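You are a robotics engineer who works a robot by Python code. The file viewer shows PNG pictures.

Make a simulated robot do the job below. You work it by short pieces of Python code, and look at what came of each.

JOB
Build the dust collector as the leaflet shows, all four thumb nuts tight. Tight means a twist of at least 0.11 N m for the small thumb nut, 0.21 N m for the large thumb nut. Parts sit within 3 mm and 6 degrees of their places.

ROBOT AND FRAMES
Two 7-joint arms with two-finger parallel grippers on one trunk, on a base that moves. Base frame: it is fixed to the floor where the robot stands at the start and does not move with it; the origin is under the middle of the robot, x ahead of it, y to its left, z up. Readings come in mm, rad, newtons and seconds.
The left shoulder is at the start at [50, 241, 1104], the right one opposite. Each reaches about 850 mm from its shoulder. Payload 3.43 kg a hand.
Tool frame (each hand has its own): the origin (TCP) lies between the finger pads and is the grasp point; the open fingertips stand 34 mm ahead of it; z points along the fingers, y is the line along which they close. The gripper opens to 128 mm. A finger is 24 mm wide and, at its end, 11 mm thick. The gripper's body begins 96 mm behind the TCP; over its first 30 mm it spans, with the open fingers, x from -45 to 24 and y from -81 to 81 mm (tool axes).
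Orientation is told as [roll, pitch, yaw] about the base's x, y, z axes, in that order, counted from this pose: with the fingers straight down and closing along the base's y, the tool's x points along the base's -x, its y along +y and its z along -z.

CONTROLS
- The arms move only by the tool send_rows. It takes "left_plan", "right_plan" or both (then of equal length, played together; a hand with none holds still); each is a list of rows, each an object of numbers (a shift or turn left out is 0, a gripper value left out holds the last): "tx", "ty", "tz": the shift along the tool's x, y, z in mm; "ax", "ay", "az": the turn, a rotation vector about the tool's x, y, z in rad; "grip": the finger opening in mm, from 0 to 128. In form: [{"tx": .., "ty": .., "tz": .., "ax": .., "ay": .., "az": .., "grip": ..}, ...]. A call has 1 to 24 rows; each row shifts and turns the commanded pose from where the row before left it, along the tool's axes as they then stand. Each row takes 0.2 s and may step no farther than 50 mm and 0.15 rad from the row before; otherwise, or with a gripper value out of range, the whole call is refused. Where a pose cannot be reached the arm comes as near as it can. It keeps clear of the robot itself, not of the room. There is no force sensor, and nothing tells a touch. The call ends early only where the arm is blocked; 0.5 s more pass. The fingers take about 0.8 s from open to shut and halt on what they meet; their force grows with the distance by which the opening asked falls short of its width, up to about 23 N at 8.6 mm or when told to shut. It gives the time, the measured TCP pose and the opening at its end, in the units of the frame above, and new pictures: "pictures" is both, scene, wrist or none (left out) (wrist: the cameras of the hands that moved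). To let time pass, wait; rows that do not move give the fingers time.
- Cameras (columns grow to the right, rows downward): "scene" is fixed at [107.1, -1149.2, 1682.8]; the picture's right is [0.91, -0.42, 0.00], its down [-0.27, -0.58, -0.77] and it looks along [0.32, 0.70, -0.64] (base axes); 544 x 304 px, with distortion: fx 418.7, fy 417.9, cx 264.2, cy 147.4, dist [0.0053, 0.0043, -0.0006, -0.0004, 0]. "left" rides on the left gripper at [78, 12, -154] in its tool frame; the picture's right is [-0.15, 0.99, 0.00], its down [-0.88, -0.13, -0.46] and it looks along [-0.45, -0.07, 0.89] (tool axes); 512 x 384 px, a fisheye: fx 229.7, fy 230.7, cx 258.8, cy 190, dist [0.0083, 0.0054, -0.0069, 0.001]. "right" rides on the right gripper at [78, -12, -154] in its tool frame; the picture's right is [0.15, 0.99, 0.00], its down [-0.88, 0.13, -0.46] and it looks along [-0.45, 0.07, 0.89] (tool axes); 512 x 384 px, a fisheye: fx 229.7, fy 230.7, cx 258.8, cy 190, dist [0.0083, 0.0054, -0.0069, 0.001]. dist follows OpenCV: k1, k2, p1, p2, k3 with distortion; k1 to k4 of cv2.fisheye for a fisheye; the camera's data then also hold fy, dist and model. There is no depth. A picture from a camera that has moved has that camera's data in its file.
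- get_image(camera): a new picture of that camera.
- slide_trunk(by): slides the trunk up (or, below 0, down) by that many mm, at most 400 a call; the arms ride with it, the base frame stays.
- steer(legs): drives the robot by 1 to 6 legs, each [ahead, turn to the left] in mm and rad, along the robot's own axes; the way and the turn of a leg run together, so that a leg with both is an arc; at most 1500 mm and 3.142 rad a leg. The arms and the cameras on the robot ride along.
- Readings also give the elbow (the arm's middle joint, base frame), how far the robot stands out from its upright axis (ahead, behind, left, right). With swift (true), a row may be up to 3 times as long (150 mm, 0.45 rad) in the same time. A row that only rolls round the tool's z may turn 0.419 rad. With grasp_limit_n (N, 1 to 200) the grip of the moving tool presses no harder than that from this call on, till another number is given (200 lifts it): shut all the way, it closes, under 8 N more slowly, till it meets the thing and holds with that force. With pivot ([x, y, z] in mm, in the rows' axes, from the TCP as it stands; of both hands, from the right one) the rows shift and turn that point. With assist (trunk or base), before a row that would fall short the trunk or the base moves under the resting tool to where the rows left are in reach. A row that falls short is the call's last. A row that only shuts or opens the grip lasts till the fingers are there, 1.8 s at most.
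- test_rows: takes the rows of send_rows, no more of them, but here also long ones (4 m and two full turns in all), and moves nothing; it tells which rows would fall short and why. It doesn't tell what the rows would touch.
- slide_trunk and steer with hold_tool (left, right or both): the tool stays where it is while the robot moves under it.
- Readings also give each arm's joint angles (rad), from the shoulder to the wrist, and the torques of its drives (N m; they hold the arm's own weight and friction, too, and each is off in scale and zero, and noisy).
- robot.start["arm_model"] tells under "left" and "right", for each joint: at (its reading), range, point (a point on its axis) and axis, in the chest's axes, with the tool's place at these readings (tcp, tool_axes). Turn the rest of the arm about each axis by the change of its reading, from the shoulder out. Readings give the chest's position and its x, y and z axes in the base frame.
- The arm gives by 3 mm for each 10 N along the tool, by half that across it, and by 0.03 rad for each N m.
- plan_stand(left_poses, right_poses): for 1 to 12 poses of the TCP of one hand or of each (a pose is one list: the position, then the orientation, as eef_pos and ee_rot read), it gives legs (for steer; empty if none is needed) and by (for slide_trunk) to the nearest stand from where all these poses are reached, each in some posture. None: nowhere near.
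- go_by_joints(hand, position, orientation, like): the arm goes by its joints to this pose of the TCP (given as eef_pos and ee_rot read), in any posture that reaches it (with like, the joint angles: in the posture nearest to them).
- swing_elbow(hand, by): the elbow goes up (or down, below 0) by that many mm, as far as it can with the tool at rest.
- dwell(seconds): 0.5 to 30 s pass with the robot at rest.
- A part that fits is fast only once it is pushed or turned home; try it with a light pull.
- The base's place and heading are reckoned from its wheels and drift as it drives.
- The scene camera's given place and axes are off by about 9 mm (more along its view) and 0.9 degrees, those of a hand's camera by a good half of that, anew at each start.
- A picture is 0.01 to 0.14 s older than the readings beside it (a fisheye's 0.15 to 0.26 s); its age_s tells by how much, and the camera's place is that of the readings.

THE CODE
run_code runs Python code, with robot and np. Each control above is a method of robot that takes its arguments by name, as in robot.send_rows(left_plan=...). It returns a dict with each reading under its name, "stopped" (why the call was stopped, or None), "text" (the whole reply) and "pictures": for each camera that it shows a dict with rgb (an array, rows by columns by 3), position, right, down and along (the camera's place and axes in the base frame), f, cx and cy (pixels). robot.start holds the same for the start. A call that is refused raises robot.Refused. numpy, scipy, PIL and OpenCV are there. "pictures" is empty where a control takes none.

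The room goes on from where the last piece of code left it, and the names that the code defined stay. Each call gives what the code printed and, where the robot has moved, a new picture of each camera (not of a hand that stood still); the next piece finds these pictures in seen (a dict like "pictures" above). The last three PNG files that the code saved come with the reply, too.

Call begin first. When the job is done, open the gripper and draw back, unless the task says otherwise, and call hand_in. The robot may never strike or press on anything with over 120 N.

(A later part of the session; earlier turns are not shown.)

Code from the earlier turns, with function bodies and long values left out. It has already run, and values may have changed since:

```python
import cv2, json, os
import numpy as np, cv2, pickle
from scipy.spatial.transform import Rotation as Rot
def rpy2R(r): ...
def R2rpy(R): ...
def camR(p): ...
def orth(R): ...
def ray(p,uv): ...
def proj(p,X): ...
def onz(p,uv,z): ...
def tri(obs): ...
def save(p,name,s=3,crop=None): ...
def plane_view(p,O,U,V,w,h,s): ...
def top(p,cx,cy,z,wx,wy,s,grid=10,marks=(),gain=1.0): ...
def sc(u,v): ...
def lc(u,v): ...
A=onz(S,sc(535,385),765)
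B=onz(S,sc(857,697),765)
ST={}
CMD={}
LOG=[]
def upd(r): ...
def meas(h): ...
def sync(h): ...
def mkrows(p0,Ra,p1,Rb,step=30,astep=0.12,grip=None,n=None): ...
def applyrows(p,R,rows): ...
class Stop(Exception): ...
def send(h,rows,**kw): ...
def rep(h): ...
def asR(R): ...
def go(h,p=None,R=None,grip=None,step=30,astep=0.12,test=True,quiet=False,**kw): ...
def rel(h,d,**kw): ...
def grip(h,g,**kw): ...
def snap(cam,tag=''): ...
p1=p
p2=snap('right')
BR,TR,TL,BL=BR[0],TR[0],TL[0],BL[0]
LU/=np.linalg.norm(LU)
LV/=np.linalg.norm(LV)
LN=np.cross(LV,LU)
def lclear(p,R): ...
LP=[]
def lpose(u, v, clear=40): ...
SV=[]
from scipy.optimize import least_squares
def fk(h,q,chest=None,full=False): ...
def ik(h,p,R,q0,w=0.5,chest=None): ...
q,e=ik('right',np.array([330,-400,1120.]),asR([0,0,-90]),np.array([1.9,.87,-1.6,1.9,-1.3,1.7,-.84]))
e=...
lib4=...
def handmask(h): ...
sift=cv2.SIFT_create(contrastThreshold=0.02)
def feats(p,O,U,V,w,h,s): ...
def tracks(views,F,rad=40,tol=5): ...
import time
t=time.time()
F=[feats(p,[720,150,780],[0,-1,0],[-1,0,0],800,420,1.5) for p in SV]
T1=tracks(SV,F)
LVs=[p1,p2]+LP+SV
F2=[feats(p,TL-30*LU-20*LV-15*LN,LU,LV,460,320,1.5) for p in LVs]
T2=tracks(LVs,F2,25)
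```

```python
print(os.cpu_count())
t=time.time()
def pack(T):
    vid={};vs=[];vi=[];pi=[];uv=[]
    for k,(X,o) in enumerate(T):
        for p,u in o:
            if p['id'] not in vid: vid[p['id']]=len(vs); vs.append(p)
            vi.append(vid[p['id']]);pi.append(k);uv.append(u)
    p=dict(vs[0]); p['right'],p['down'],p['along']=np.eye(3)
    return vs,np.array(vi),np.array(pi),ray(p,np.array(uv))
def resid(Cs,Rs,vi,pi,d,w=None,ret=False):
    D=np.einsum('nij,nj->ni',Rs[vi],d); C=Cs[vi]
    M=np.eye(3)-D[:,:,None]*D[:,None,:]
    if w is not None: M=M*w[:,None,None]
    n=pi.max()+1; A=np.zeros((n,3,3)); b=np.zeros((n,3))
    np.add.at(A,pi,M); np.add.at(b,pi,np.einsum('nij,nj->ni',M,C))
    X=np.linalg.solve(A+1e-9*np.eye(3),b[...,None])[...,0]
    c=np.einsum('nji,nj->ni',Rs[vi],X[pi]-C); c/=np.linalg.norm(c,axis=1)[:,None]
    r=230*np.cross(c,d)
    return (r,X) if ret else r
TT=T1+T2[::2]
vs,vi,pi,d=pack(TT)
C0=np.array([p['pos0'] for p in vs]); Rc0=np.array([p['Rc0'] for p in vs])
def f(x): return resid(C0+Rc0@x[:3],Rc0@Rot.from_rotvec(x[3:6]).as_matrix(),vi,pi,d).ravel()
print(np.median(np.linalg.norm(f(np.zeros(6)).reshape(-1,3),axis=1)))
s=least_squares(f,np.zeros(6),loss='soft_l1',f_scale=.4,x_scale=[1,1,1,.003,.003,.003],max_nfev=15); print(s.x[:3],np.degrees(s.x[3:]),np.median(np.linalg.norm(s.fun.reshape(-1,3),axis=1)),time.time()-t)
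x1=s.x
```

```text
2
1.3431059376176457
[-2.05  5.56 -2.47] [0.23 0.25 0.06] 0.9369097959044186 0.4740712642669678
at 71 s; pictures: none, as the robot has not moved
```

```python
t=time.time()
nv=len(vs)
Ct=np.array([p['tcp'] for p in vs]); Rt=np.array([p['R'] for p in vs])
Rm0=orth(np.mean([p['R'].T@p['Rc0'] for p in vs],0)); Cm0=np.mean([p['R'].T@(p['pos0']-p['tcp']) for p in vs],0); print(Cm0,Rm0.round(4))
print('std',np.std([p['R'].T@(p['pos0']-p['tcp']) for p in vs],0),np.degrees(np.std([Rot.from_matrix(Rm0.T@p['R'].T@p['Rc0']).as_rotvec() for p in vs],0)))
def f2(x): return resid(Ct+Rt@(Cm0+x[:3]),Rt@Rm0@Rot.from_rotvec(x[3:6]).as_matrix(),vi,pi,d).ravel()
s=least_squares(f2,np.zeros(6),loss='soft_l1',f_scale=.4,x_scale=[1,1,1,.003,.003,.003],max_nfev=15); print(s.x[:3],np.degrees(s.x[3:]),np.median(np.linalg.norm(s.fun.reshape(-1,3),axis=1)))
def poses(x):
    e=x[6:].reshape(nv,6)
    return C0+Rc0@x[:3]+e[:,:3], Rot.from_rotvec(e[:,3:]).as_matrix()@Rc0@Rot.from_rotvec(x[3:6]).as_matrix()
w=np.ones(len(vi)); x=np.r_[x1,np.zeros(nv*6)]
for it in range(4):
    def f3(x):
        e=x[6:].reshape(nv,6)
        return np.r_[(resid(*poses(x),vi,pi,d,w)*np.sqrt(w)[:,None]/.5).ravel(),(e[:,:3]/.5).ravel(),(e[:,3:]/.002).ravel()]
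    s=least_squares(f3,x,x_scale=np.tile([1,1,1,.003,.003,.003],nv+1),max_nfev=3); x=s.x
    r=np.linalg.norm(resid(*poses(x),vi,pi,d,w),axis=1); w=1/(1+(r/.6)**2)
    print(x[:3],np.degrees(x[3:6]),np.median(r),time.time()-t)
e=x[6:].reshape(nv,6)
for p,ee in zip(vs,e): print(p['id'],ee[:3],np.degrees(ee[3:]),'|',p['tcp']+p['R']@Cm0-p['pos0'],np.degrees(Rot.from_matrix(p['R']@Rm0@p['Rc0'].T).as_rotvec()))
```

```text
[  77.69  -11.51 -153.76] [[ 0.15 -0.88 -0.45]
 [ 0.99  0.13  0.07]
 [-0.   -0.46  0.89]]
std [0.73 0.8  0.83] [0.08 0.11 0.06]
[-3.86 -0.86 -5.14] [0.23 0.14 0.04] 0.8834618463098637
[-0.52  4.62 -2.82] [0.05 0.04 0.03] 0.2802878120998585 10.615991592407227
[-0.56  4.71 -2.88] [0.04 0.05 0.03] 0.22253471843033287 20.22631287574768
[-0.58  4.75 -2.92] [0.03 0.05 0.03] 0.20871368775183283 26.795858144760132
[-0.58  4.76 -2.94] [0.03 0.05 0.03] 0.20395685631889618 34.13464140892029
8 [-0.24  0.09  0.1 ] [ 0.1  -0.04  0.05] | [-0.59  0.69  0.44] [ 0.1  -0.03 -0.08]
9 [-0.19  0.2   0.57] [0.13 0.04 0.03] | [-1.19  1.29  1.04] [ 0.05 -0.1  -0.04]
21 [ 0.82 -0.86 -0.87] [-0.32 -0.21 -0.18] | [ 1.19 -0.44  0.6 ] [-0.03  0.12 -0.01]
14 [0.25 0.5  1.13] [ 0.15 -0.07  1.76] | [0.5  0.37 1.37] [ 0.03 -0.1   0.06]
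15 [-0.1   0.51  0.19] [ 0.22  0.04 -0.02] | [-0.42  1.23 -0.02] [ 0.15  0.07 -0.05]
17 [-0.09 -0.3   0.48] [-0.23  0.05  0.07] | [ 0.8  -0.14  0.73] [0.02 0.11 0.04]
18 [ 0.08  0.42 -0.69] [-0.12 -0.06 -0.05] | [ 0.01  0.79 -0.99] [ 0.02 -0.17 -0.01]
22 [-0.62  1.26  0.16] [ 0.05  0.   -2.09] | [0.65 0.61 0.19] [ 0.05 -0.08  0.04]
23 [-0.65  0.05  0.2 ] [0.13 0.21 0.04] | [ 0.57 -0.03 -1.09] [0.1  0.07 0.07]
32 [ 0.4  -0.17 -0.38] [ 0.1  -0.04 -0.03] | [ 0.76 -0.52  0.23] [ 0.17 -0.08  0.02]
16 [ 1.31 -0.57  0.51] [-0.06 -0.38 -0.12] | [-0.17  1.68  0.53] [ 0.01 -0.09  0.01]
19 [ 0.28  0.27 -0.6 ] [ 0.12  0.07 -0.46] | [ 1.   -0.48 -1.23] [ 0.04 -0.16  0.09]
12 [-0.21 -1.14 -0.16] [-0.18  0.04 -0.06] | [-0.62 -0.54 -0.18] [ 0.1  -0.01 -0.12]
13 [-0.46  1.18  0.14] [-0.1  -0.03  0.22] | [ 0.07  1.38 -0.1 ] [-0.12 -0.02 -0.04]
10 [ 0.66  1.42 -0.13] [-0.01 -0.2   0.51] | [0.02 1.2  1.01] [0.08 0.04 0.  ]
24 [ 0.41 -0.59 -0.07] [-0.04  0.1   0.02] | [-0.07 -0.34  0.59] [-0.09  0.04  0.05]
25 [ 0.23 -0.33  0.26] [-0.09 -0.01  0.03] | [0.55 0.87 0.78] [0.05 0.06 0.01]
31 [ 0.03 -0.32  0.08] [-0.12 -0.04 -0.08] | [-0.72 -1.12 -0.36] [ 0.18 -0.14  0.02]
30 [ 0.28 -0.66 -1.04] [ 0.06  0.   -0.34] | [ 0.02  1.02 -1.44] [-0.1   0.17 -0.01]
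26 [-0.2   0.24  0.21] [-0.02  0.04  0.09] | [0.6  0.13 1.08] [ 0.   -0.05 -0.07]
11 [-1.43 -0.77  0.99] [-0.1  -0.01  0.36] | [-0.44 -0.47  0.25] [-0.04 -0.09  0.01]
20 [-0.33 -0.02  0.5 ] [-0.04 -0.14  0.01] | [0.38 0.5  1.06] [-0.02  0.08 -0.12]
29 [ 0.08 -1.22 -0.72] [ 0.3   0.18 -0.14] | [-1.46 -0.67  0.78] [-0.01 -0.17 -0.04]
27 [0.28 0.84 0.4 ] [0.09 0.02 0.64] | [-1.08  1.16  0.08] [-0.18 -0.06  0.09]
28 [-0.01  0.15 -0.81] [ 0.13 -0.04 -0.06] | [-0.91  1.23  0.  ] [ 0.01 -0.02  0.1 ]
0 [-0.3   0.05 -0.5 ] [-0.12  0.29  0.07] | [-0.09  0.19 -0.37] [-0.08 -0.07  0.09]
1 [-1.18  0.27  0.02] [0.05 0.28 0.01] | [-0.79 -0.85 -0.1 ] [-0.07  0.02  0.04]
3 [ 0.34  0.6  -0.44] [0.1  0.08 0.14] | [ 0.96  1.25 -0.06] [ 0.05  0.1  -0.22]
4 [ 0.37 -0.07 -0.29] [ 0.02  0.07 -0.07] | [ 1.05  1.24 -1.18] [-0.02 -0.07 -0.27]
5 [ 0.26 -0.31 -0.2 ] [ 0.03  0.03 -0.21] | [ 0.66  0.34 -1.31] [-0.05  0.    0.02]
6 [-0.14 -0.98  0.1 ] [ 0.01 -0.05 -0.14] | [-0.13  0.56  0.06] [ 0.02 -0.09 -0.14]
7 [ 0.3  -0.4   0.68] [ 0.03 -0.09 -0.01] | [ 1.05 -0.17  0.42] [0.03 0.   0.05]
2 [-0.23  0.66  0.18] [0.13 0.   0.01] | [ 0.81  1.12 -0.34] [ 0.02  0.07 -0.1 ]
at 71 s; pictures: none, as the robot has not moved
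```

```python
def setpose(p,C,R):
    p['position']=C.copy(); p['right'],p['down'],p['along']=R.T.copy()
Cs,Rs=poses(x)
for p,c,R in zip(vs,Cs,Rs): setpose(p,c,R)
r,X=resid(Cs,Rs,vi,pi,d,w,True)
n1=len(T1); Z=X[:n1,2]
h,b=np.histogram(Z,np.arange(750,890,2)); print([(int(a),int(c)) for a,c in zip(b,h) if c>3])
XL=X[n1:]; XL=XL[(XL[:,2]>800)&(XL[:,1]<-170)&(XL[:,1]>-520)]
for i in range(5):
    c=XL.mean(0); n=np.linalg.svd(XL-c)[2][2]; dd=(XL-c)@n; XL=XL[np.abs(dd)<max(1,2*dd.std())]
n=n*np.sign(n[2]); print(c,n,dd.std(),len(XL)); LO,LN=c,n
LU=np.cross([0,0,1],LN); LU/=np.linalg.norm(LU); LV=np.cross(LU,LN); print(LU,LV, np.degrees(np.arctan2(LU[0],-LU[1])))
save(top(SV[-1],520,-350,772,340,520,2.6,20),'a',1)
save(top(SV[-2],520,-80,772,400,450,2.6,20),'b',1)
```

```text
[(754, 6), (756, 12), (758, 31), (760, 62), (762, 103), (764, 102), (766, 81), (768, 108), (770, 74), (772, 42), (774, 38), (776, 38), (778, 22), (780, 32), (782, 48), (784, 26), (786, 27), (788, 18), (790, 11), (792, 14), (794, 10), (796, 4), (798, 4), (800, 6), (804, 4), (806, 5), (808, 5), (810, 7), (812, 8), (814, 9), (816, 9), (818, 8), (820, 6), (822, 4)]
[ 782.42 -341.49  898.38] [-0.86 -0.09  0.5 ] 0.4685697868881675 645
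[ 0.11 -0.99  0.  ] [-0.5  -0.05 -0.87] 6.22263711687452
at 71 s; pictures: a.png, b.png
```

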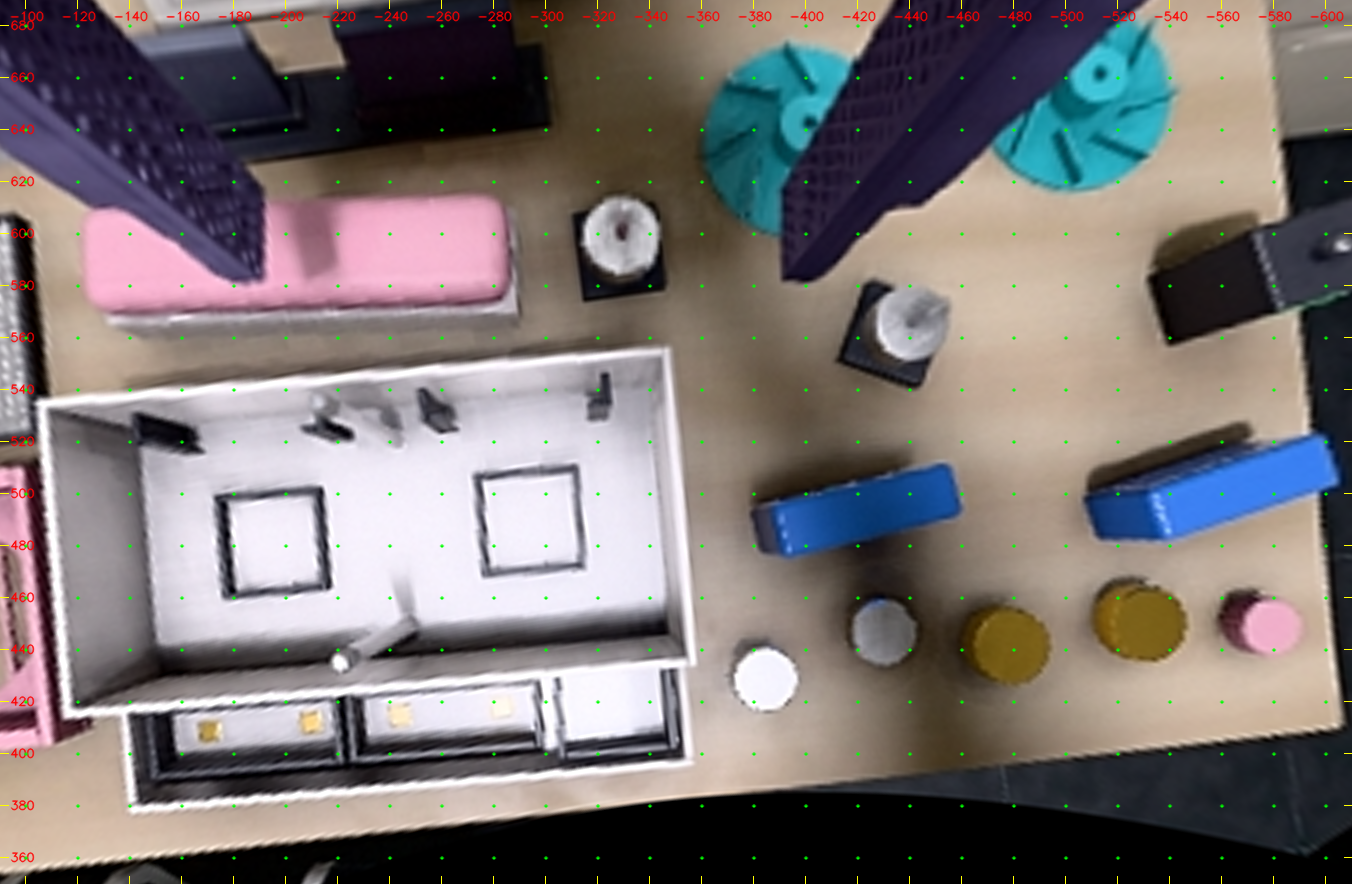

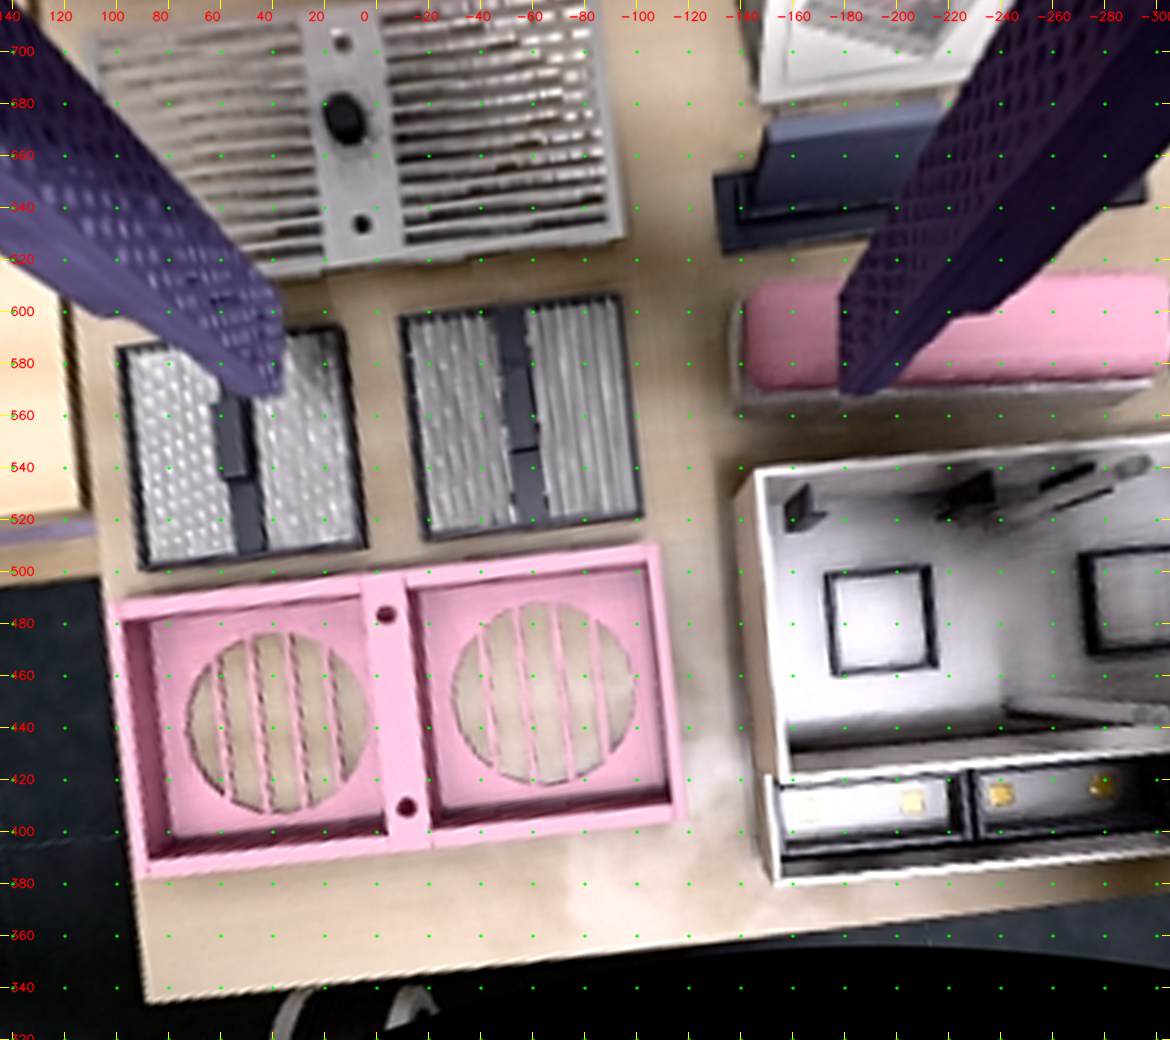

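```python
CAL={'right':(Cm0+Rm0@x[:3],Rm0@Rot.from_rotvec(x[3:6]).as_matrix())}
NOM={'right':(Cm0.copy(),Rm0.copy())}
def rawtool(p):
    c,Rm=NOM[p['cam']]; Ra=p['Rc0']@Rm.T; ta=p['pos0']-Ra@c
    R=orth(Ra*.6+p['R']*.4); 
    m=c/2 # average at the midpoint
    mid=((ta+Ra@c-R@c)+p['tcp'])/2
    return mid,R
def fixcam(p):
    if 'pos0' not in p: p['pos0']=p['position'].copy(); p['Rc0']=orth(camR(p))
    if p['cam'] in CAL:
        t,R=rawtool(p); c,Rm=CAL[p['cam']]; p['t']=t; p['Rt']=R; setpose(p,t+R@c,R@Rm)
def look(h='right',tag=''):
    upd(robot.dwell(seconds=0.5)); return snap(h,tag)
print(CAL)
d_=ray(LP[0],proj(LP[0],TL)); 
im=plane_view(LP[4],LO-230*LU-180*LV,LU,LV,460,360,3); save(im,'a',1)
TL=LO-200*LU-150*LV
R=asR([0,-68,6])
for u,v in[(70,70),(200,70),(330,70),(330,150),(200,150),(70,150),(70,220),(330,220)]: print(lpose(u,v,25))
```

```text
{'right': (array([  74.74,  -11.67, -158.54]), array([[ 0.15, -0.88, -0.45],
       [ 0.99,  0.13,  0.07],
       [-0.  , -0.46,  0.89]]))}
(array([ 802.47, -197.13, 1084.45]), array([ 632.66, -227.05, 1069.82]), np.float64(204.0))
(array([ 816.56, -326.37, 1084.45]), array([ 646.75, -356.28, 1069.82]), np.float64(204.0))
(array([ 830.65, -455.6 , 1084.45]), array([ 660.85, -485.51, 1069.82]), np.float64(204.0))
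(array([ 790.81, -459.95, 1015.22]), array([ 621.  , -489.86, 1000.59]), np.float64(204.0))
(array([ 776.72, -330.71, 1015.22]), array([ 606.91, -360.63, 1000.59]), np.float64(204.0))
(array([ 762.63, -201.48, 1015.22]), array([ 592.82, -231.39, 1000.59]), np.float64(204.0))
(array([ 727.76, -205.28,  954.64]), array([ 557.95, -235.19,  940.01]), np.float64(204.0))
(array([ 755.95, -463.75,  954.64]), array([ 586.14, -493.66,  940.01]), np.float64(204.0))
at 71 s; pictures: a.png
```

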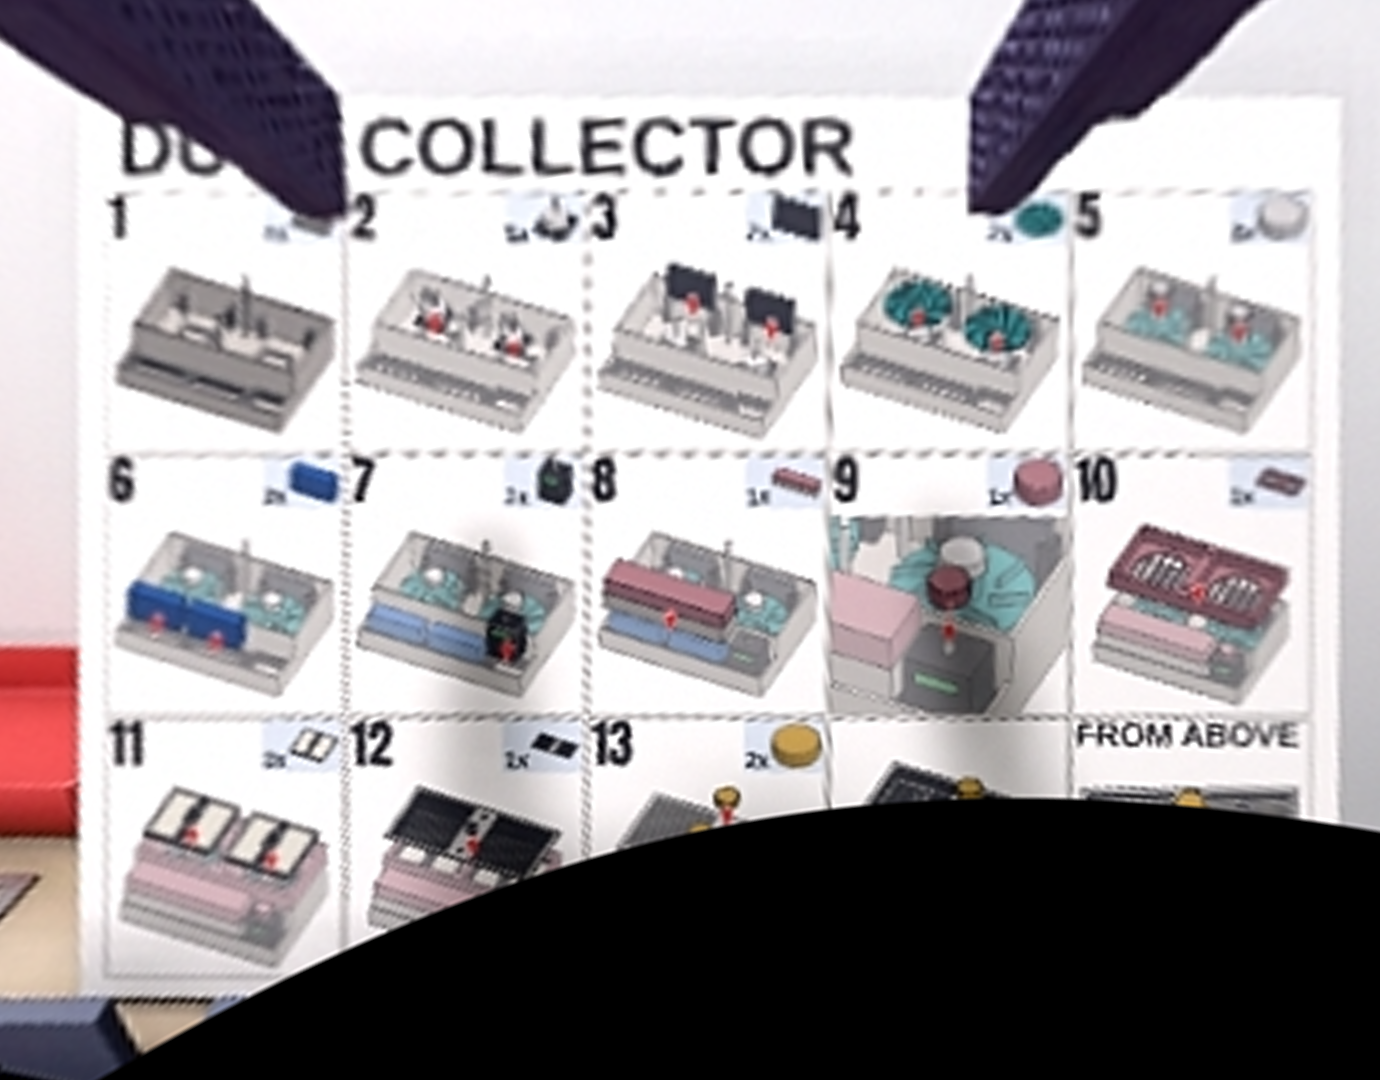

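```python
TL=LO-204*LU-148*LV
go('right',[560,-300,1020],[0,-30,0])
go('right',[650,-300,1060],[0,-80,0])
LQ=[]
def lpose2(u,v,R,clear=25,dn=12):
    X=TL+u*LU+v*LV
    dirn=-np.cos(np.radians(dn))*np.array([np.cos(.108),np.sin(.108),0])+np.sin(np.radians(dn))*np.array([0,0,1.])
    for d in np.arange(100,400,1.):
        C=X+d*dirn; p=C-R@CAL['right'][0]
        if lclear(p,R)>clear: return p,C,d
for v,pit,dn in[(75,-82,12),(165,-82,15),(250,-62,33)]:
    R=asR([0,pit,6])
    us=[50,130,210,290,370]
    if v==165: us=us[::-1]
    for u in us:
        p,C,d=lpose2(u,v,R,25,dn); print(C,d)
        if C[2]<925: print('low'); continue
        try:
            go('right',p,R,quiet=True); LQ.append(look('right','leaf'))
        except Stop as e: print(e)
print(len(LQ),ST['right_joint angles'],ST['right_elbow'])
```

```text
right at [ 561.1 -298.2 1019.8] rpy [  0.   -29.97   0.17] err [ 1.1  1.8 -0.2] aerr [-0.    0.03  0.17] open 128.1
right at [ 650.6 -298.4 1057.8] rpy [  0.4  -79.7    0.11] err [ 0.6  1.6 -2.2] aerr [0.07 0.3  0.51] open 128.1
[ 617.32 -204.46 1001.06] 190.0
TEST right hand would fall short: row 1, 2, 3, 4, 5, 6 (row 1: joint 5 at its end (1 is at the shoulder); short by 26.0 mm and 0.017 rad; another posture of the arm reaches the last pose; with assist the robot looks for a place from which the rows are in reach)
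unreachable
[ 625.99 -283.99 1001.06] 190.0
[ 634.66 -363.52 1001.06] 190.0
[ 643.33 -443.05 1001.06] 190.0
[ 652.01 -522.58 1001.06] 190.0
[ 612.37 -526.9   932.07] 187.0
[ 603.7  -447.37  932.07] 187.0
[ 595.03 -367.85  932.07] 187.0
[ 586.36 -288.32  932.07] 187.0
[ 577.68 -208.79  932.07] 187.0
TEST right hand would fall short: row 1, 2, 3 (row 1: joint 5, 7 at its end (1 is at the shoulder); short by 26.0 mm and 0.0 rad; another posture of the arm reaches the last pose; with assist the robot looks for a place from which the rows are in reach)
unreachable
[ 534.83 -213.46  927.75] 216.0
TEST right hand would fall short: row 1, 2, 3, 4 (row 1: joint 5, 7 at its end (1 is at the shoulder); short by 26.0 mm and 0.087 rad; another posture of the arm reaches the last pose; with assist the robot looks for a place from which the rows are in reach)
unreachable
[ 543.5  -292.99  927.75] 216.0
[ 552.17 -372.52  927.75] 216.0
[ 560.84 -452.05  927.75] 216.0
[ 569.51 -531.58  927.75] 216.0
12 [1.847, 0.808, -2.58, 0.899, -2.648, -0.262, -1.48] [269.6, -459.0, 1146.5]
at 103 s; pictures: scene, right
```

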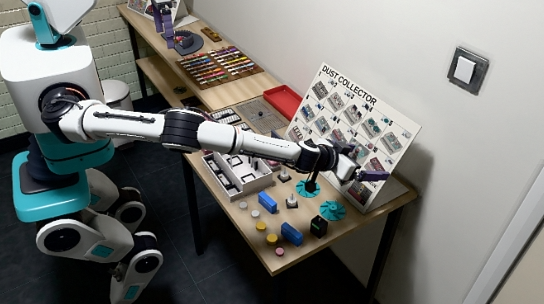

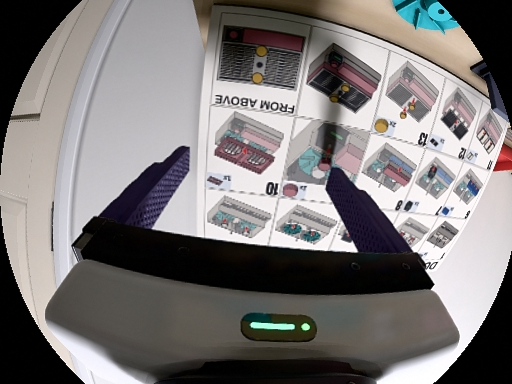

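```python
def fuse(views,O,U,V,w,h,s,nbest=6):
    c=O+U*w/2+V*h/2; N=np.cross(U,V); ims=[]
    for p in views:
        q=dict(p); m=handmask(p['cam']); m[:2]=0; q['rgb']=m; m=plane_view(q,O,U,V,w,h,1)>200
        if m.mean()<.9: continue
        dv=p['position']-c; res=abs(dv@N)/np.linalg.norm(dv)**3
        ims.append((res,p))
    ims.sort(key=lambda a:-a[0]); ims=[a for a in ims[:nbest] if a[0]>.5*ims[0][0]]
    ref=None; acc=0; W=0
    for res,p in ims:
        im=plane_view(p,O,U,V,w,h,s).astype(np.float32); q=dict(p); q['rgb']=handmask(p['cam']); m=(plane_view(q,O,U,V,w,h,s)>200).astype(np.float32)
        g=im.mean(2)
        if ref is None: ref=g
        else:
            try:
                M=np.eye(2,3,dtype=np.float32); cc,M=cv2.findTransformECC(ref,g,M,cv2.MOTION_AFFINE,(3,40,1e-5),m.astype(np.uint8),9)
                im=cv2.warpAffine(im,M,g.shape[::-1],flags=cv2.INTER_CUBIC|cv2.WARP_INVERSE_MAP,borderMode=cv2.BORDER_REPLICATE); m=cv2.warpAffine(m,M,g.shape[::-1],flags=cv2.WARP_INVERSE_MAP)
            except cv2.error: continue
        m=m*res+1e-12
        acc=acc+im*m[...,None]; W=W+m[...,None]
    o=acc/W; o=o+.8*(o-cv2.GaussianBlur(o,(0,0),s*.8))
    return np.clip(o,0,255).astype(np.uint8)
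pan=[[fuse(LQ+LP,TL+(8+80.5*i)*LU+(31+87.5*j)*LV,LU,LV,82,89,6) for i in range(5)] for j in range(3)]
flat=sum(pan,[])
save(np.vstack([np.hstack(flat[0:3]),np.hstack(flat[3:6])]),'a',1)
save(np.vstack([np.hstack(flat[6:9]),np.hstack(flat[9:12])]),'b',1)
save(np.hstack(flat[12:15]),'c',1)
```

```text
at 103 s; pictures: a.png, b.png, c.png
```

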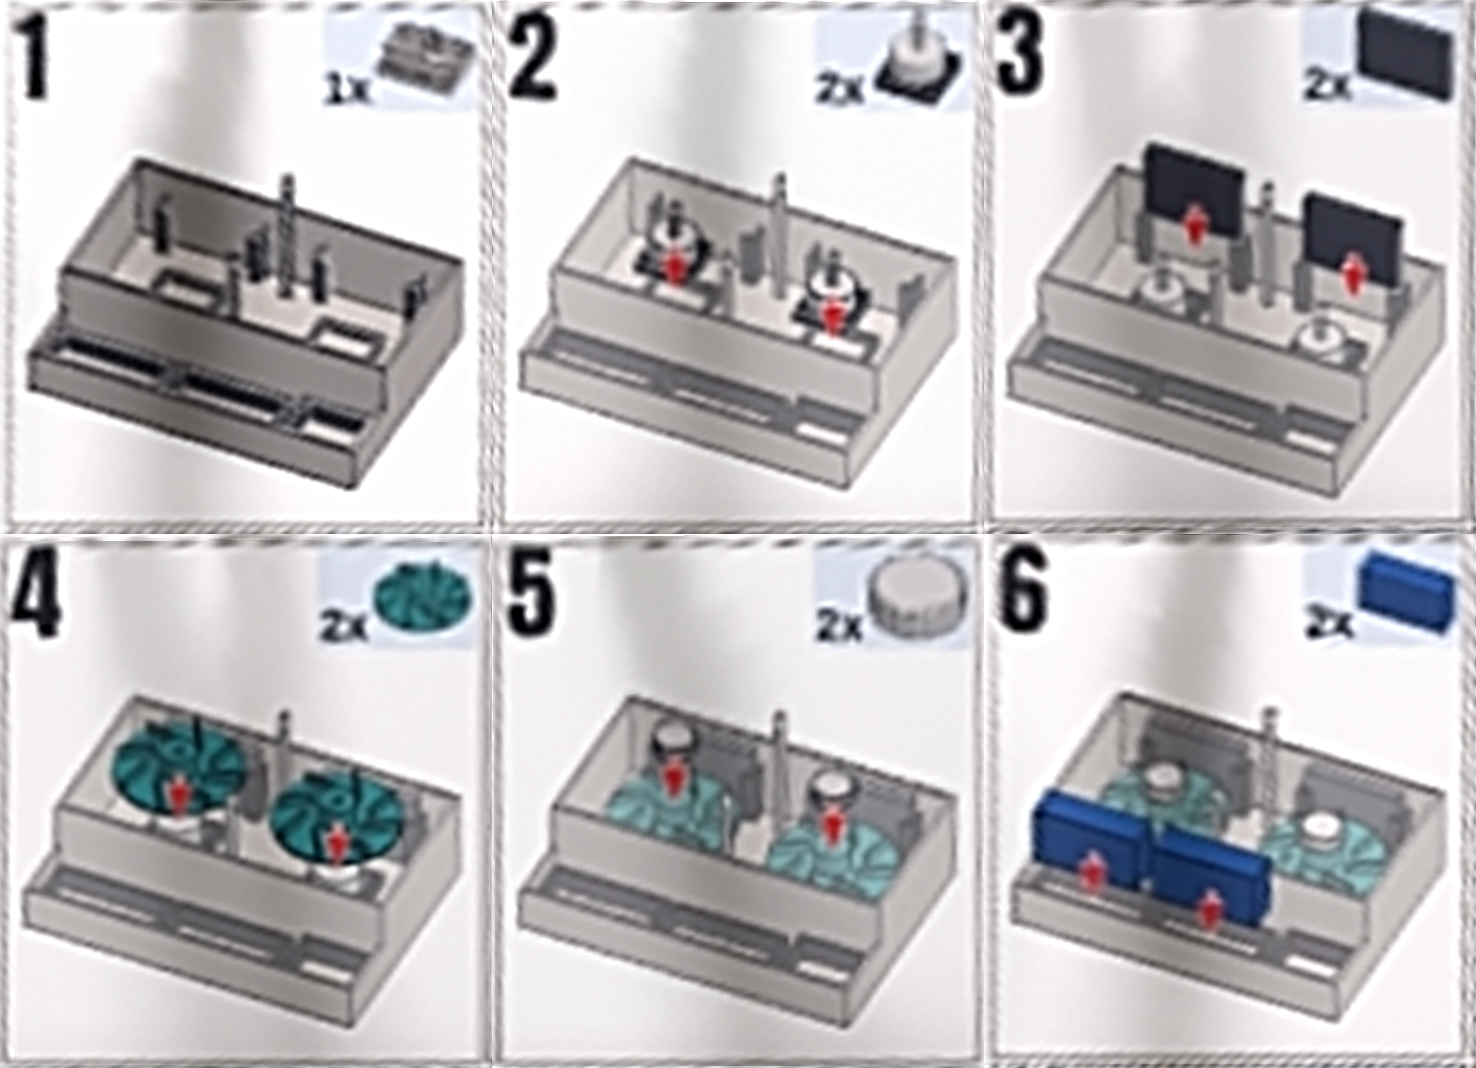

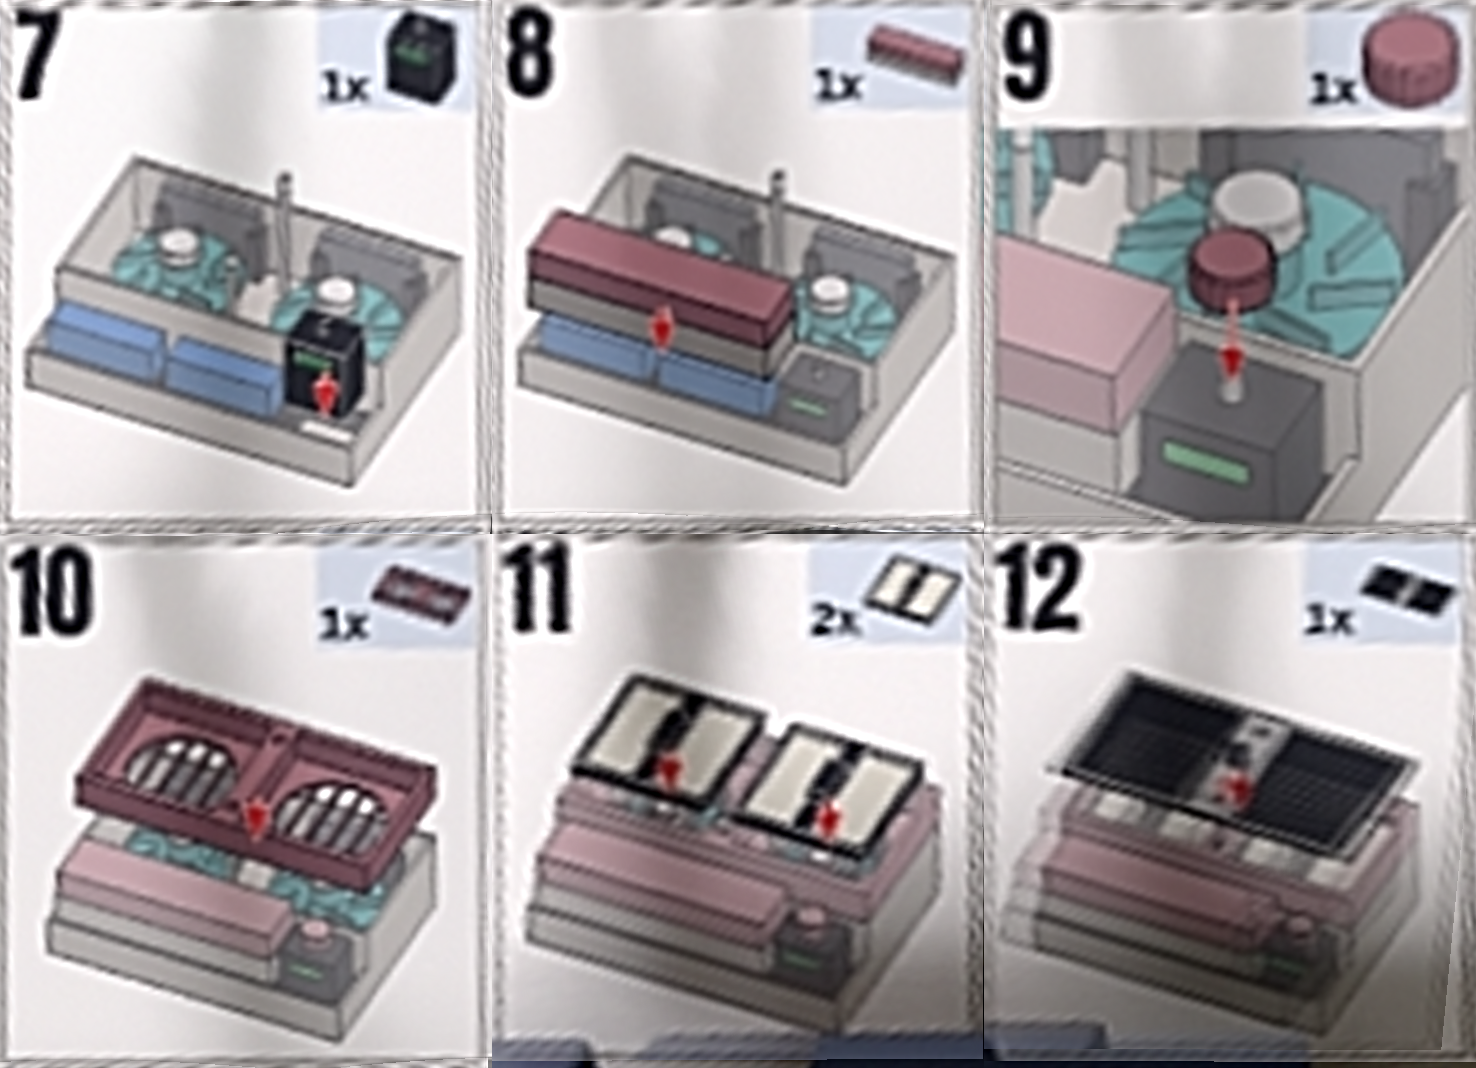

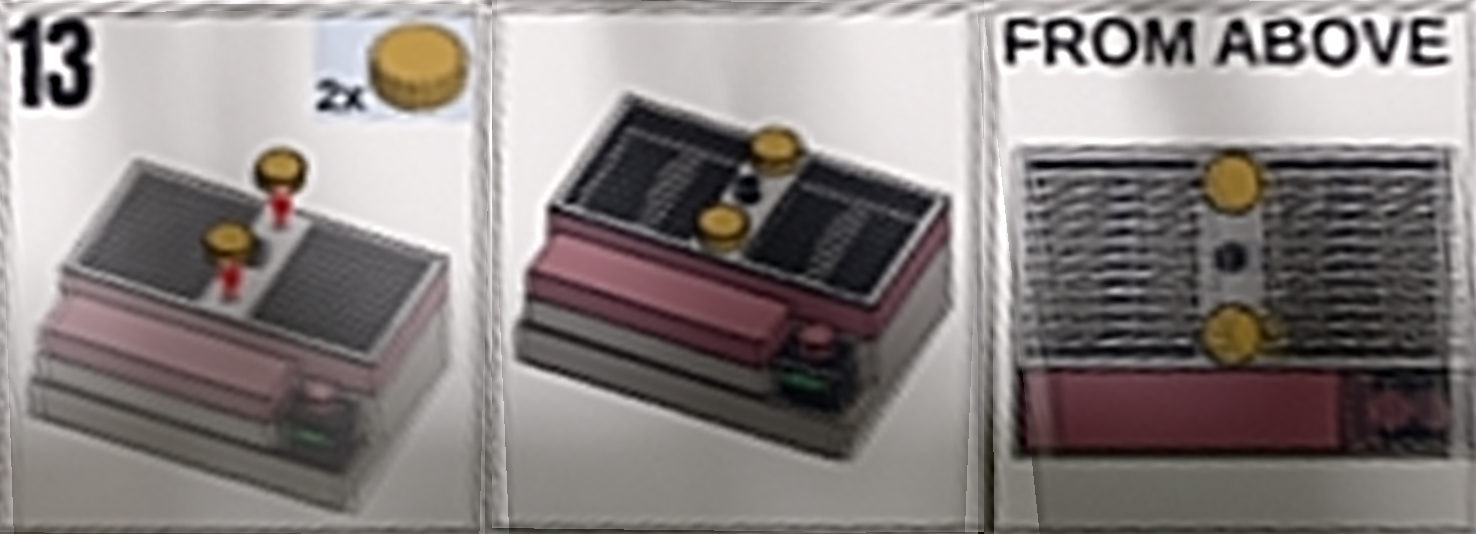

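```python
go('right',[640,-450,1020],[0,-55,0])
go('right',[520,-400,1000],[0,0,-20])
print(ST['right_joint angles'],ST['right_elbow'])
Zs=[]
for p,(u,v) in [(SV[-1],(0,0))]: pass
def multi(views,cx,cy,z,wx,wy,s,grid=10,cols=3,marks=(),gain=1.0):
    ims=[]
    for p in views:
        im=top(p,cx,cy,z,wx,wy,s,grid,marks,gain); cv2.putText(im,'#%d'%p['id'],(30,im.shape[0]-12),0,.6,(255,255,0),2); ims.append(im)
    while len(ims)%cols: ims.append(ims[0]*0)
    return np.vstack([np.hstack(ims[i:i+cols]) for i in range(0,len(ims),cols)])
def t2(a,b): return ((a+.5)/2-.5,(b+.5)/2-.5)
A,B,Cc,D=SV[-1],SV[-2],SV[-3],SV[6]
print('stud front',tri([(A,t2(669,116)),(B,t2(237,124)),(Cc,t2(391,364)),(SV[4],t2(408,188))]))
print('stud back',tri([(A,t2(648,259)),(B,t2(246,243)),(SV[4],t2(538,190)),(D,t2(461,215))]))
print('corner FR',tri([(A,t2(455,76)),(B,t2(153,123)),(Cc,t2(392,470)),(SV[4],t2(400,333))]))
print('corner BR',tri([(A,t2(446,263)),(B,t2(159,264)),(Cc,t2(527,478)),(SV[4],t2(547,340)),(D,t2(632,200))]))
print('corner BL',tri([(A,t2(781,294)),(B,t2(424,260)),(Cc,t2(551,189)),(SV[4],t2(573,31)),(D,t2(316,182))]))
print('table corner',tri([(A,t2(143,62)),(D,t2(828,407)),(SV[0],t2(182,28))]))
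```

```text
TEST right hand would fall short: row 1, 2, 3, 4, 5, 6 (row 1: joint 3, 5 at its end (1 is at the shoulder); short by 9.0 mm and 0.017 rad; another posture of the arm reaches the last pose; with assist the robot looks for a place from which the rows are in reach)
Traceback (most recent call last):
  File "code21", line 2, in <module>
    go('right',[640,-450,1020],[0,-55,0])
    ~~^^^^^^^^^^^^^^^^^^^^^^^^^^^^^^^^^^^
Stop: unreachable
at 103 s; pictures: scene
```

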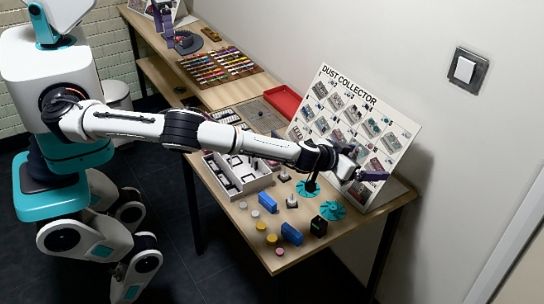

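```python
def tst(h,p,R):
    p0,Ra=CMD[h]; rows=mkrows(p0,Ra,p,asR(R))
    if len(rows)>24: rows=mkrows(p0,Ra,p,asR(R),n=24)
    return robot.test_rows(**{h+'_plan':rows})['text']
print(CMD['right'][0],np.degrees(R2rpy(CMD['right'][1])))
for p,R in [([640,-450,1020],[0,-62,6]),([700,-500,960],[0,-45,6]),([680,-500,960],[0,-30,6]),([680,-450,1000],[0,-80,6]),([680,-500,1000],[-20,-62,6]),([680,-500,1000],[20,-62,6]),([650,-500,980],[0,-40,-10])]:
    print(p,R,tst('right',p,R)[:150])
```

```text
[ 742.4  -501.67  919.31] [ -0. -62.   6.]
[640, -450, 1020] [0, -62, 6] right hand would fall short: row 2, 3, 4, 5, 6 (row 2: joint 3, 5 at its end (1 is at the shoulder); short by 18.0 mm and 0.017 rad; another posture o
[700, -500, 960] [0, -45, 6] right hand would fall short: row 1, 2, 3 (row 1: joint 3, 5 at its end (1 is at the shoulder); short by 13.0 mm and 0.07 rad; another posture of the a
[680, -500, 960] [0, -30, 6] right hand would fall short: row 1, 2, 3, 4, 5 (row 1: joint 3, 5 at its end (1 is at the shoulder); short by 10.0 mm and 0.07 rad; another posture of
[680, -450, 1000] [0, -80, 6] every row is in reach
[680, -500, 1000] [-20, -62, 6] right hand would fall short: row 2, 3 (row 2: joint 3, 5 at its end (1 is at the shoulder); short by 28.0 mm and 0.087 rad; another posture of the arm
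[680, -500, 1000] [20, -62, 6] right hand would fall short: row 3 (row 3: joint 3, 5 at its end (1 is at the shoulder); short by 10.0 mm and 0.035 rad; another posture of the arm re
[650, -500, 980] [0, -40, -10] right hand would fall short: row 1, 2, 3, 4 (row 1: joint 3, 5 at its end (1 is at the shoulder); short by 20.0 mm and 0.087 rad; another posture of t
at 103 s; pictures: scene
```

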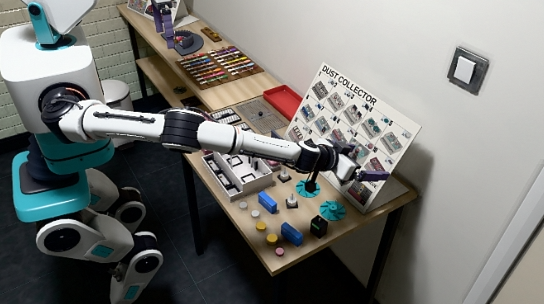

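```python
go('right',[680,-450,1000],[0,-80,6]); print(ST['right_joint angles'],ST['right_elbow'])
for p,R in [([560,-400,1100],[0,-90,0]),([560,-400,1100],[0,-100,0]),([600,-300,1100],[0,-90,0])]:
    t=tst('right',p,R); print(p,R,t[:150])
    if 'every row' in t: go('right',p,R); break
print(ST['right_joint angles'],ST['right_elbow'])
```

```text
right at [ 679.9 -447.9  997. ] rpy [  1.89 -79.81   4.35] err [-0.1  2.1 -3. ] aerr [0.31 0.22 0.22] open 128.1
[1.274, 1.274, -1.401, 1.543, -2.841, 0.166, -1.925] [154.5, -531.5, 1075.1]
[560, -400, 1100] [0, -90, 0] every row is in reach
right at [ 559.2 -399.5 1097.2] rpy [ 17.65 -89.73 -17.48] err [-0.8  0.5 -2.8] aerr [0.08 0.26 0.17] open 128.1
[0.005, 1.258, 0.152, 2.183, -2.862, 0.63, -2.11] [71.7, -537.3, 1013.0]
at 106 s; pictures: scene, right
```

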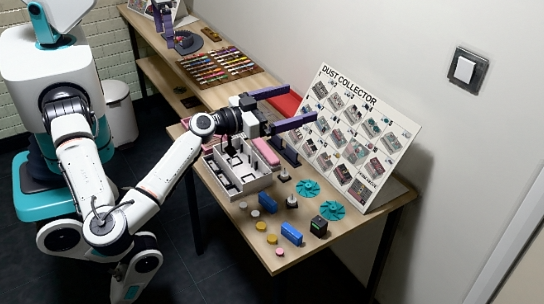

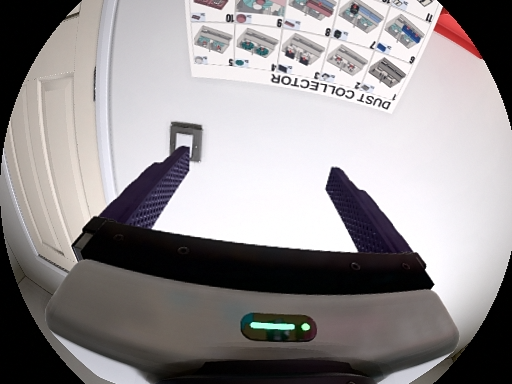

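```python
QN={'right':np.array([1.9,.8,-1.9,1.6,-1.3,1.5,-.84]),'left':np.array([2.0,.6,-1.6,1.6,-1.2,1.7,-2.0])}
def joints(h,p,R,like=None,dry=False):
    R=asR(R); q,e=ik(h,np.asarray(p,float),R,QN[h] if like is None else np.array(like)); q0=np.array(ST[h+' joint angles'.replace(' joint','_joint')])
    path=[fk(h,q0+(q-q0)*t)[0] for t in np.linspace(0,1,6)]; print('q',q,e,'path',np.round(path).tolist())
    if dry: return
    r=upd(robot.go_by_joints(hand=h,position=[float(a) for a in p],orientation=[float(a) for a in R2rpy(R)],like=[float(a) for a in q]))
    CMD[h]=(np.asarray(p,float),R); print(r['stopped'],ST[h+'_joint angles']); rep(h)
joints('right',[450,-400,1050],[0,0,-45])
```

```text
q [ 2.15  1.09 -1.78  1.53 -1.31  1.89 -1.9 ] 0.0014511873805954857 path [[560.0, -400.0, 1096.0], [589.0, -407.0, 1037.0], [593.0, -388.0, 991.0], [568.0, -373.0, 975.0], [518.0, -378.0, 995.0], [450.0, -400.0, 1050.0]]
None [2.084, 1.093, -1.684, 1.531, -1.347, 1.922, -1.895]
right at [ 449.7 -400.2 1050. ] rpy [ -0.11  -0.23 -44.81] err [-0.3 -0.2  0. ] aerr [-0.24 -0.08  0.19] open 128.1
at 111 s; pictures: scene, right
```

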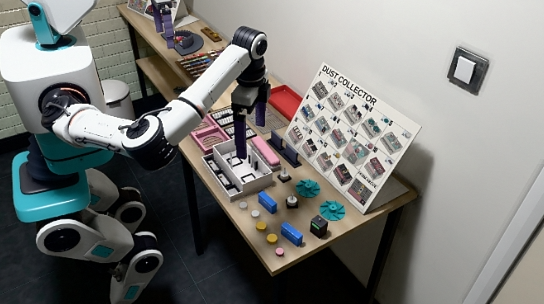

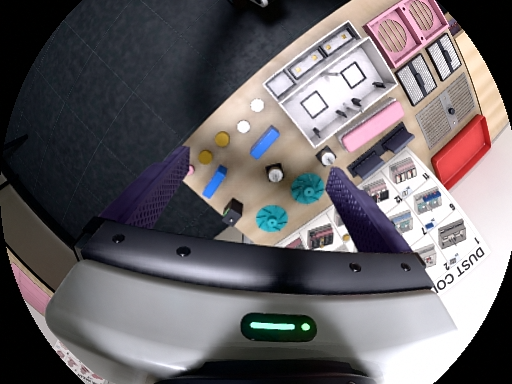

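```python
def multi(views,cx,cy,z,wx,wy,s,grid=10,cols=3,marks=(),gain=1.0):
    ims=[]
    for p in views:
        im=top(p,cx,cy,z,wx,wy,s,grid,marks,gain); cv2.putText(im,'#%d'%p['id'],(30,im.shape[0]-12),0,.6,(255,255,0),2); ims.append(im)
    while len(ims)%cols: ims.append(ims[0]*0)
    return np.vstack([np.hstack(ims[i:i+cols]) for i in range(0,len(ims),cols)])
def t2(a,b): return ((a+.5)/2-.5,(b+.5)/2-.5)
A,B,Cc,D=SV[-1],SV[-2],SV[-3],SV[6]
print('stud front',tri([(A,t2(669,116)),(B,t2(237,124)),(Cc,t2(391,364)),(SV[4],t2(408,188))]))
print('stud back',tri([(A,t2(648,259)),(B,t2(246,243)),(SV[4],t2(538,190)),(D,t2(461,215))]))
print('corner FR',tri([(A,t2(455,76)),(B,t2(153,123)),(Cc,t2(392,470)),(SV[4],t2(400,333))]))
print('corner BR',tri([(A,t2(446,263)),(B,t2(159,264)),(Cc,t2(527,478)),(SV[4],t2(547,340)),(D,t2(632,200))]))
print('corner BL',tri([(A,t2(781,294)),(B,t2(424,260)),(Cc,t2(551,189)),(SV[4],t2(573,31)),(D,t2(316,182))]))
print('table corner',tri([(A,t2(143,62)),(D,t2(828,407)),(SV[0],t2(182,28))]))
```

```text
stud front (array([ 450.4 , -246.45,  853.  ]), [0.5, 1.4, 2.0, 1.1])
stud back (array([ 520.55, -240.89,  850.11]), [0.8, 0.7, 1.0, 0.4])
corner FR (array([ 442.94, -349.45,  817.9 ]), [0.5, 0.9, 0.7, 0.7])
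corner BR (array([ 545.23, -341.01,  819.4 ]), [0.7, 1.0, 0.4, 0.6, 1.3])
corner BL (array([ 528.12, -138.14,  818.09]), [0.8, 0.6, 0.3, 0.3, 0.3])
table corner (array([ 408.15, -615.18,  763.62]), [0.5, 0.9, 0.7])
at 111 s; pictures: none, as the robot has not moved
```

```python
S2=[]
Y0=4.8
def views(lst,h='right',out=None):
    for pos,rp in lst:
        try:
            go(h,pos,rp,quiet=True); out.append(look(h,'sv'))
        except Stop as e: print('skip',pos,rp)
views([([500,-420,920],[0,0,-30]),([560,-470,890],[0,0,-30]),([620,-420,900],[0,0,-20]),([620,-280,905],[0,0,0]),([560,-290,905],[0,0,0]),([560,-200,905],[0,0,0]),([500,-240,905],[0,0,0]),([480,-300,905],[0,0,0]),
([560,-60,905],[0,0,0]),([680,-20,905],[0,0,0]),([600,-100,905],[0,0,-85]),([480,-100,905],[0,0,-85]),([490,-260,905],[0,0,-85]),([590,-300,905],[0,0,-85]),([490,-360,905],[0,0,-85]),([470,-520,890],[0,0,-85]),([590,-540,890],[0,0,-85]),
([520,-480,890],[0,0,-175]),([400,-480,890],[0,0,-175]),([400,-300,905],[0,0,-175]),([400,-200,905],[0,0,-175]),([500,-240,905],[0,0,-175]),([520,-30,905],[0,0,-175]),([400,-30,905],[0,0,-175]),([480,-200,905],[0,0,-175]),([480,-160,905],[0,0,-265]),([490,-300,905],[0,0,-265]),([520,-420,900],[0,0,-265])],out=S2)
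print(len(S2),ST['right_joint angles'])
```

```text
TEST right hand would fall short: row 3, 4, 5 (row 3: the arm is stretched; short by 7.0 mm and 0.0 rad; no clear posture reaches the last pose from here; it does with the base 200.0 mm ahead and 0.0 to the left; it does with the tool turned by [0.367, -0.367, 0.0] rad about the base axes; with assist the robot looks for a place from which the rows are in reach)
skip [680, -20, 905] [0, 0, 0]
TEST right hand would fall short: row 5 (row 5: the arm is stretched; short by 7.0 mm and 0.0 rad; no clear posture reaches the last pose from here; it does with the base 100.0 mm ahead and 0.0 to the left; it does with the tool turned by [0.017, -0.262, 0.0] rad about the base axes; with assist the robot looks for a place from which the rows are in reach)
skip [590, -540, 890] [0, 0, -85]
26 [1.977, 0.965, -2.101, 1.335, -1.304, 1.447, 1.773]
at 165 s; pictures: scene, right
```

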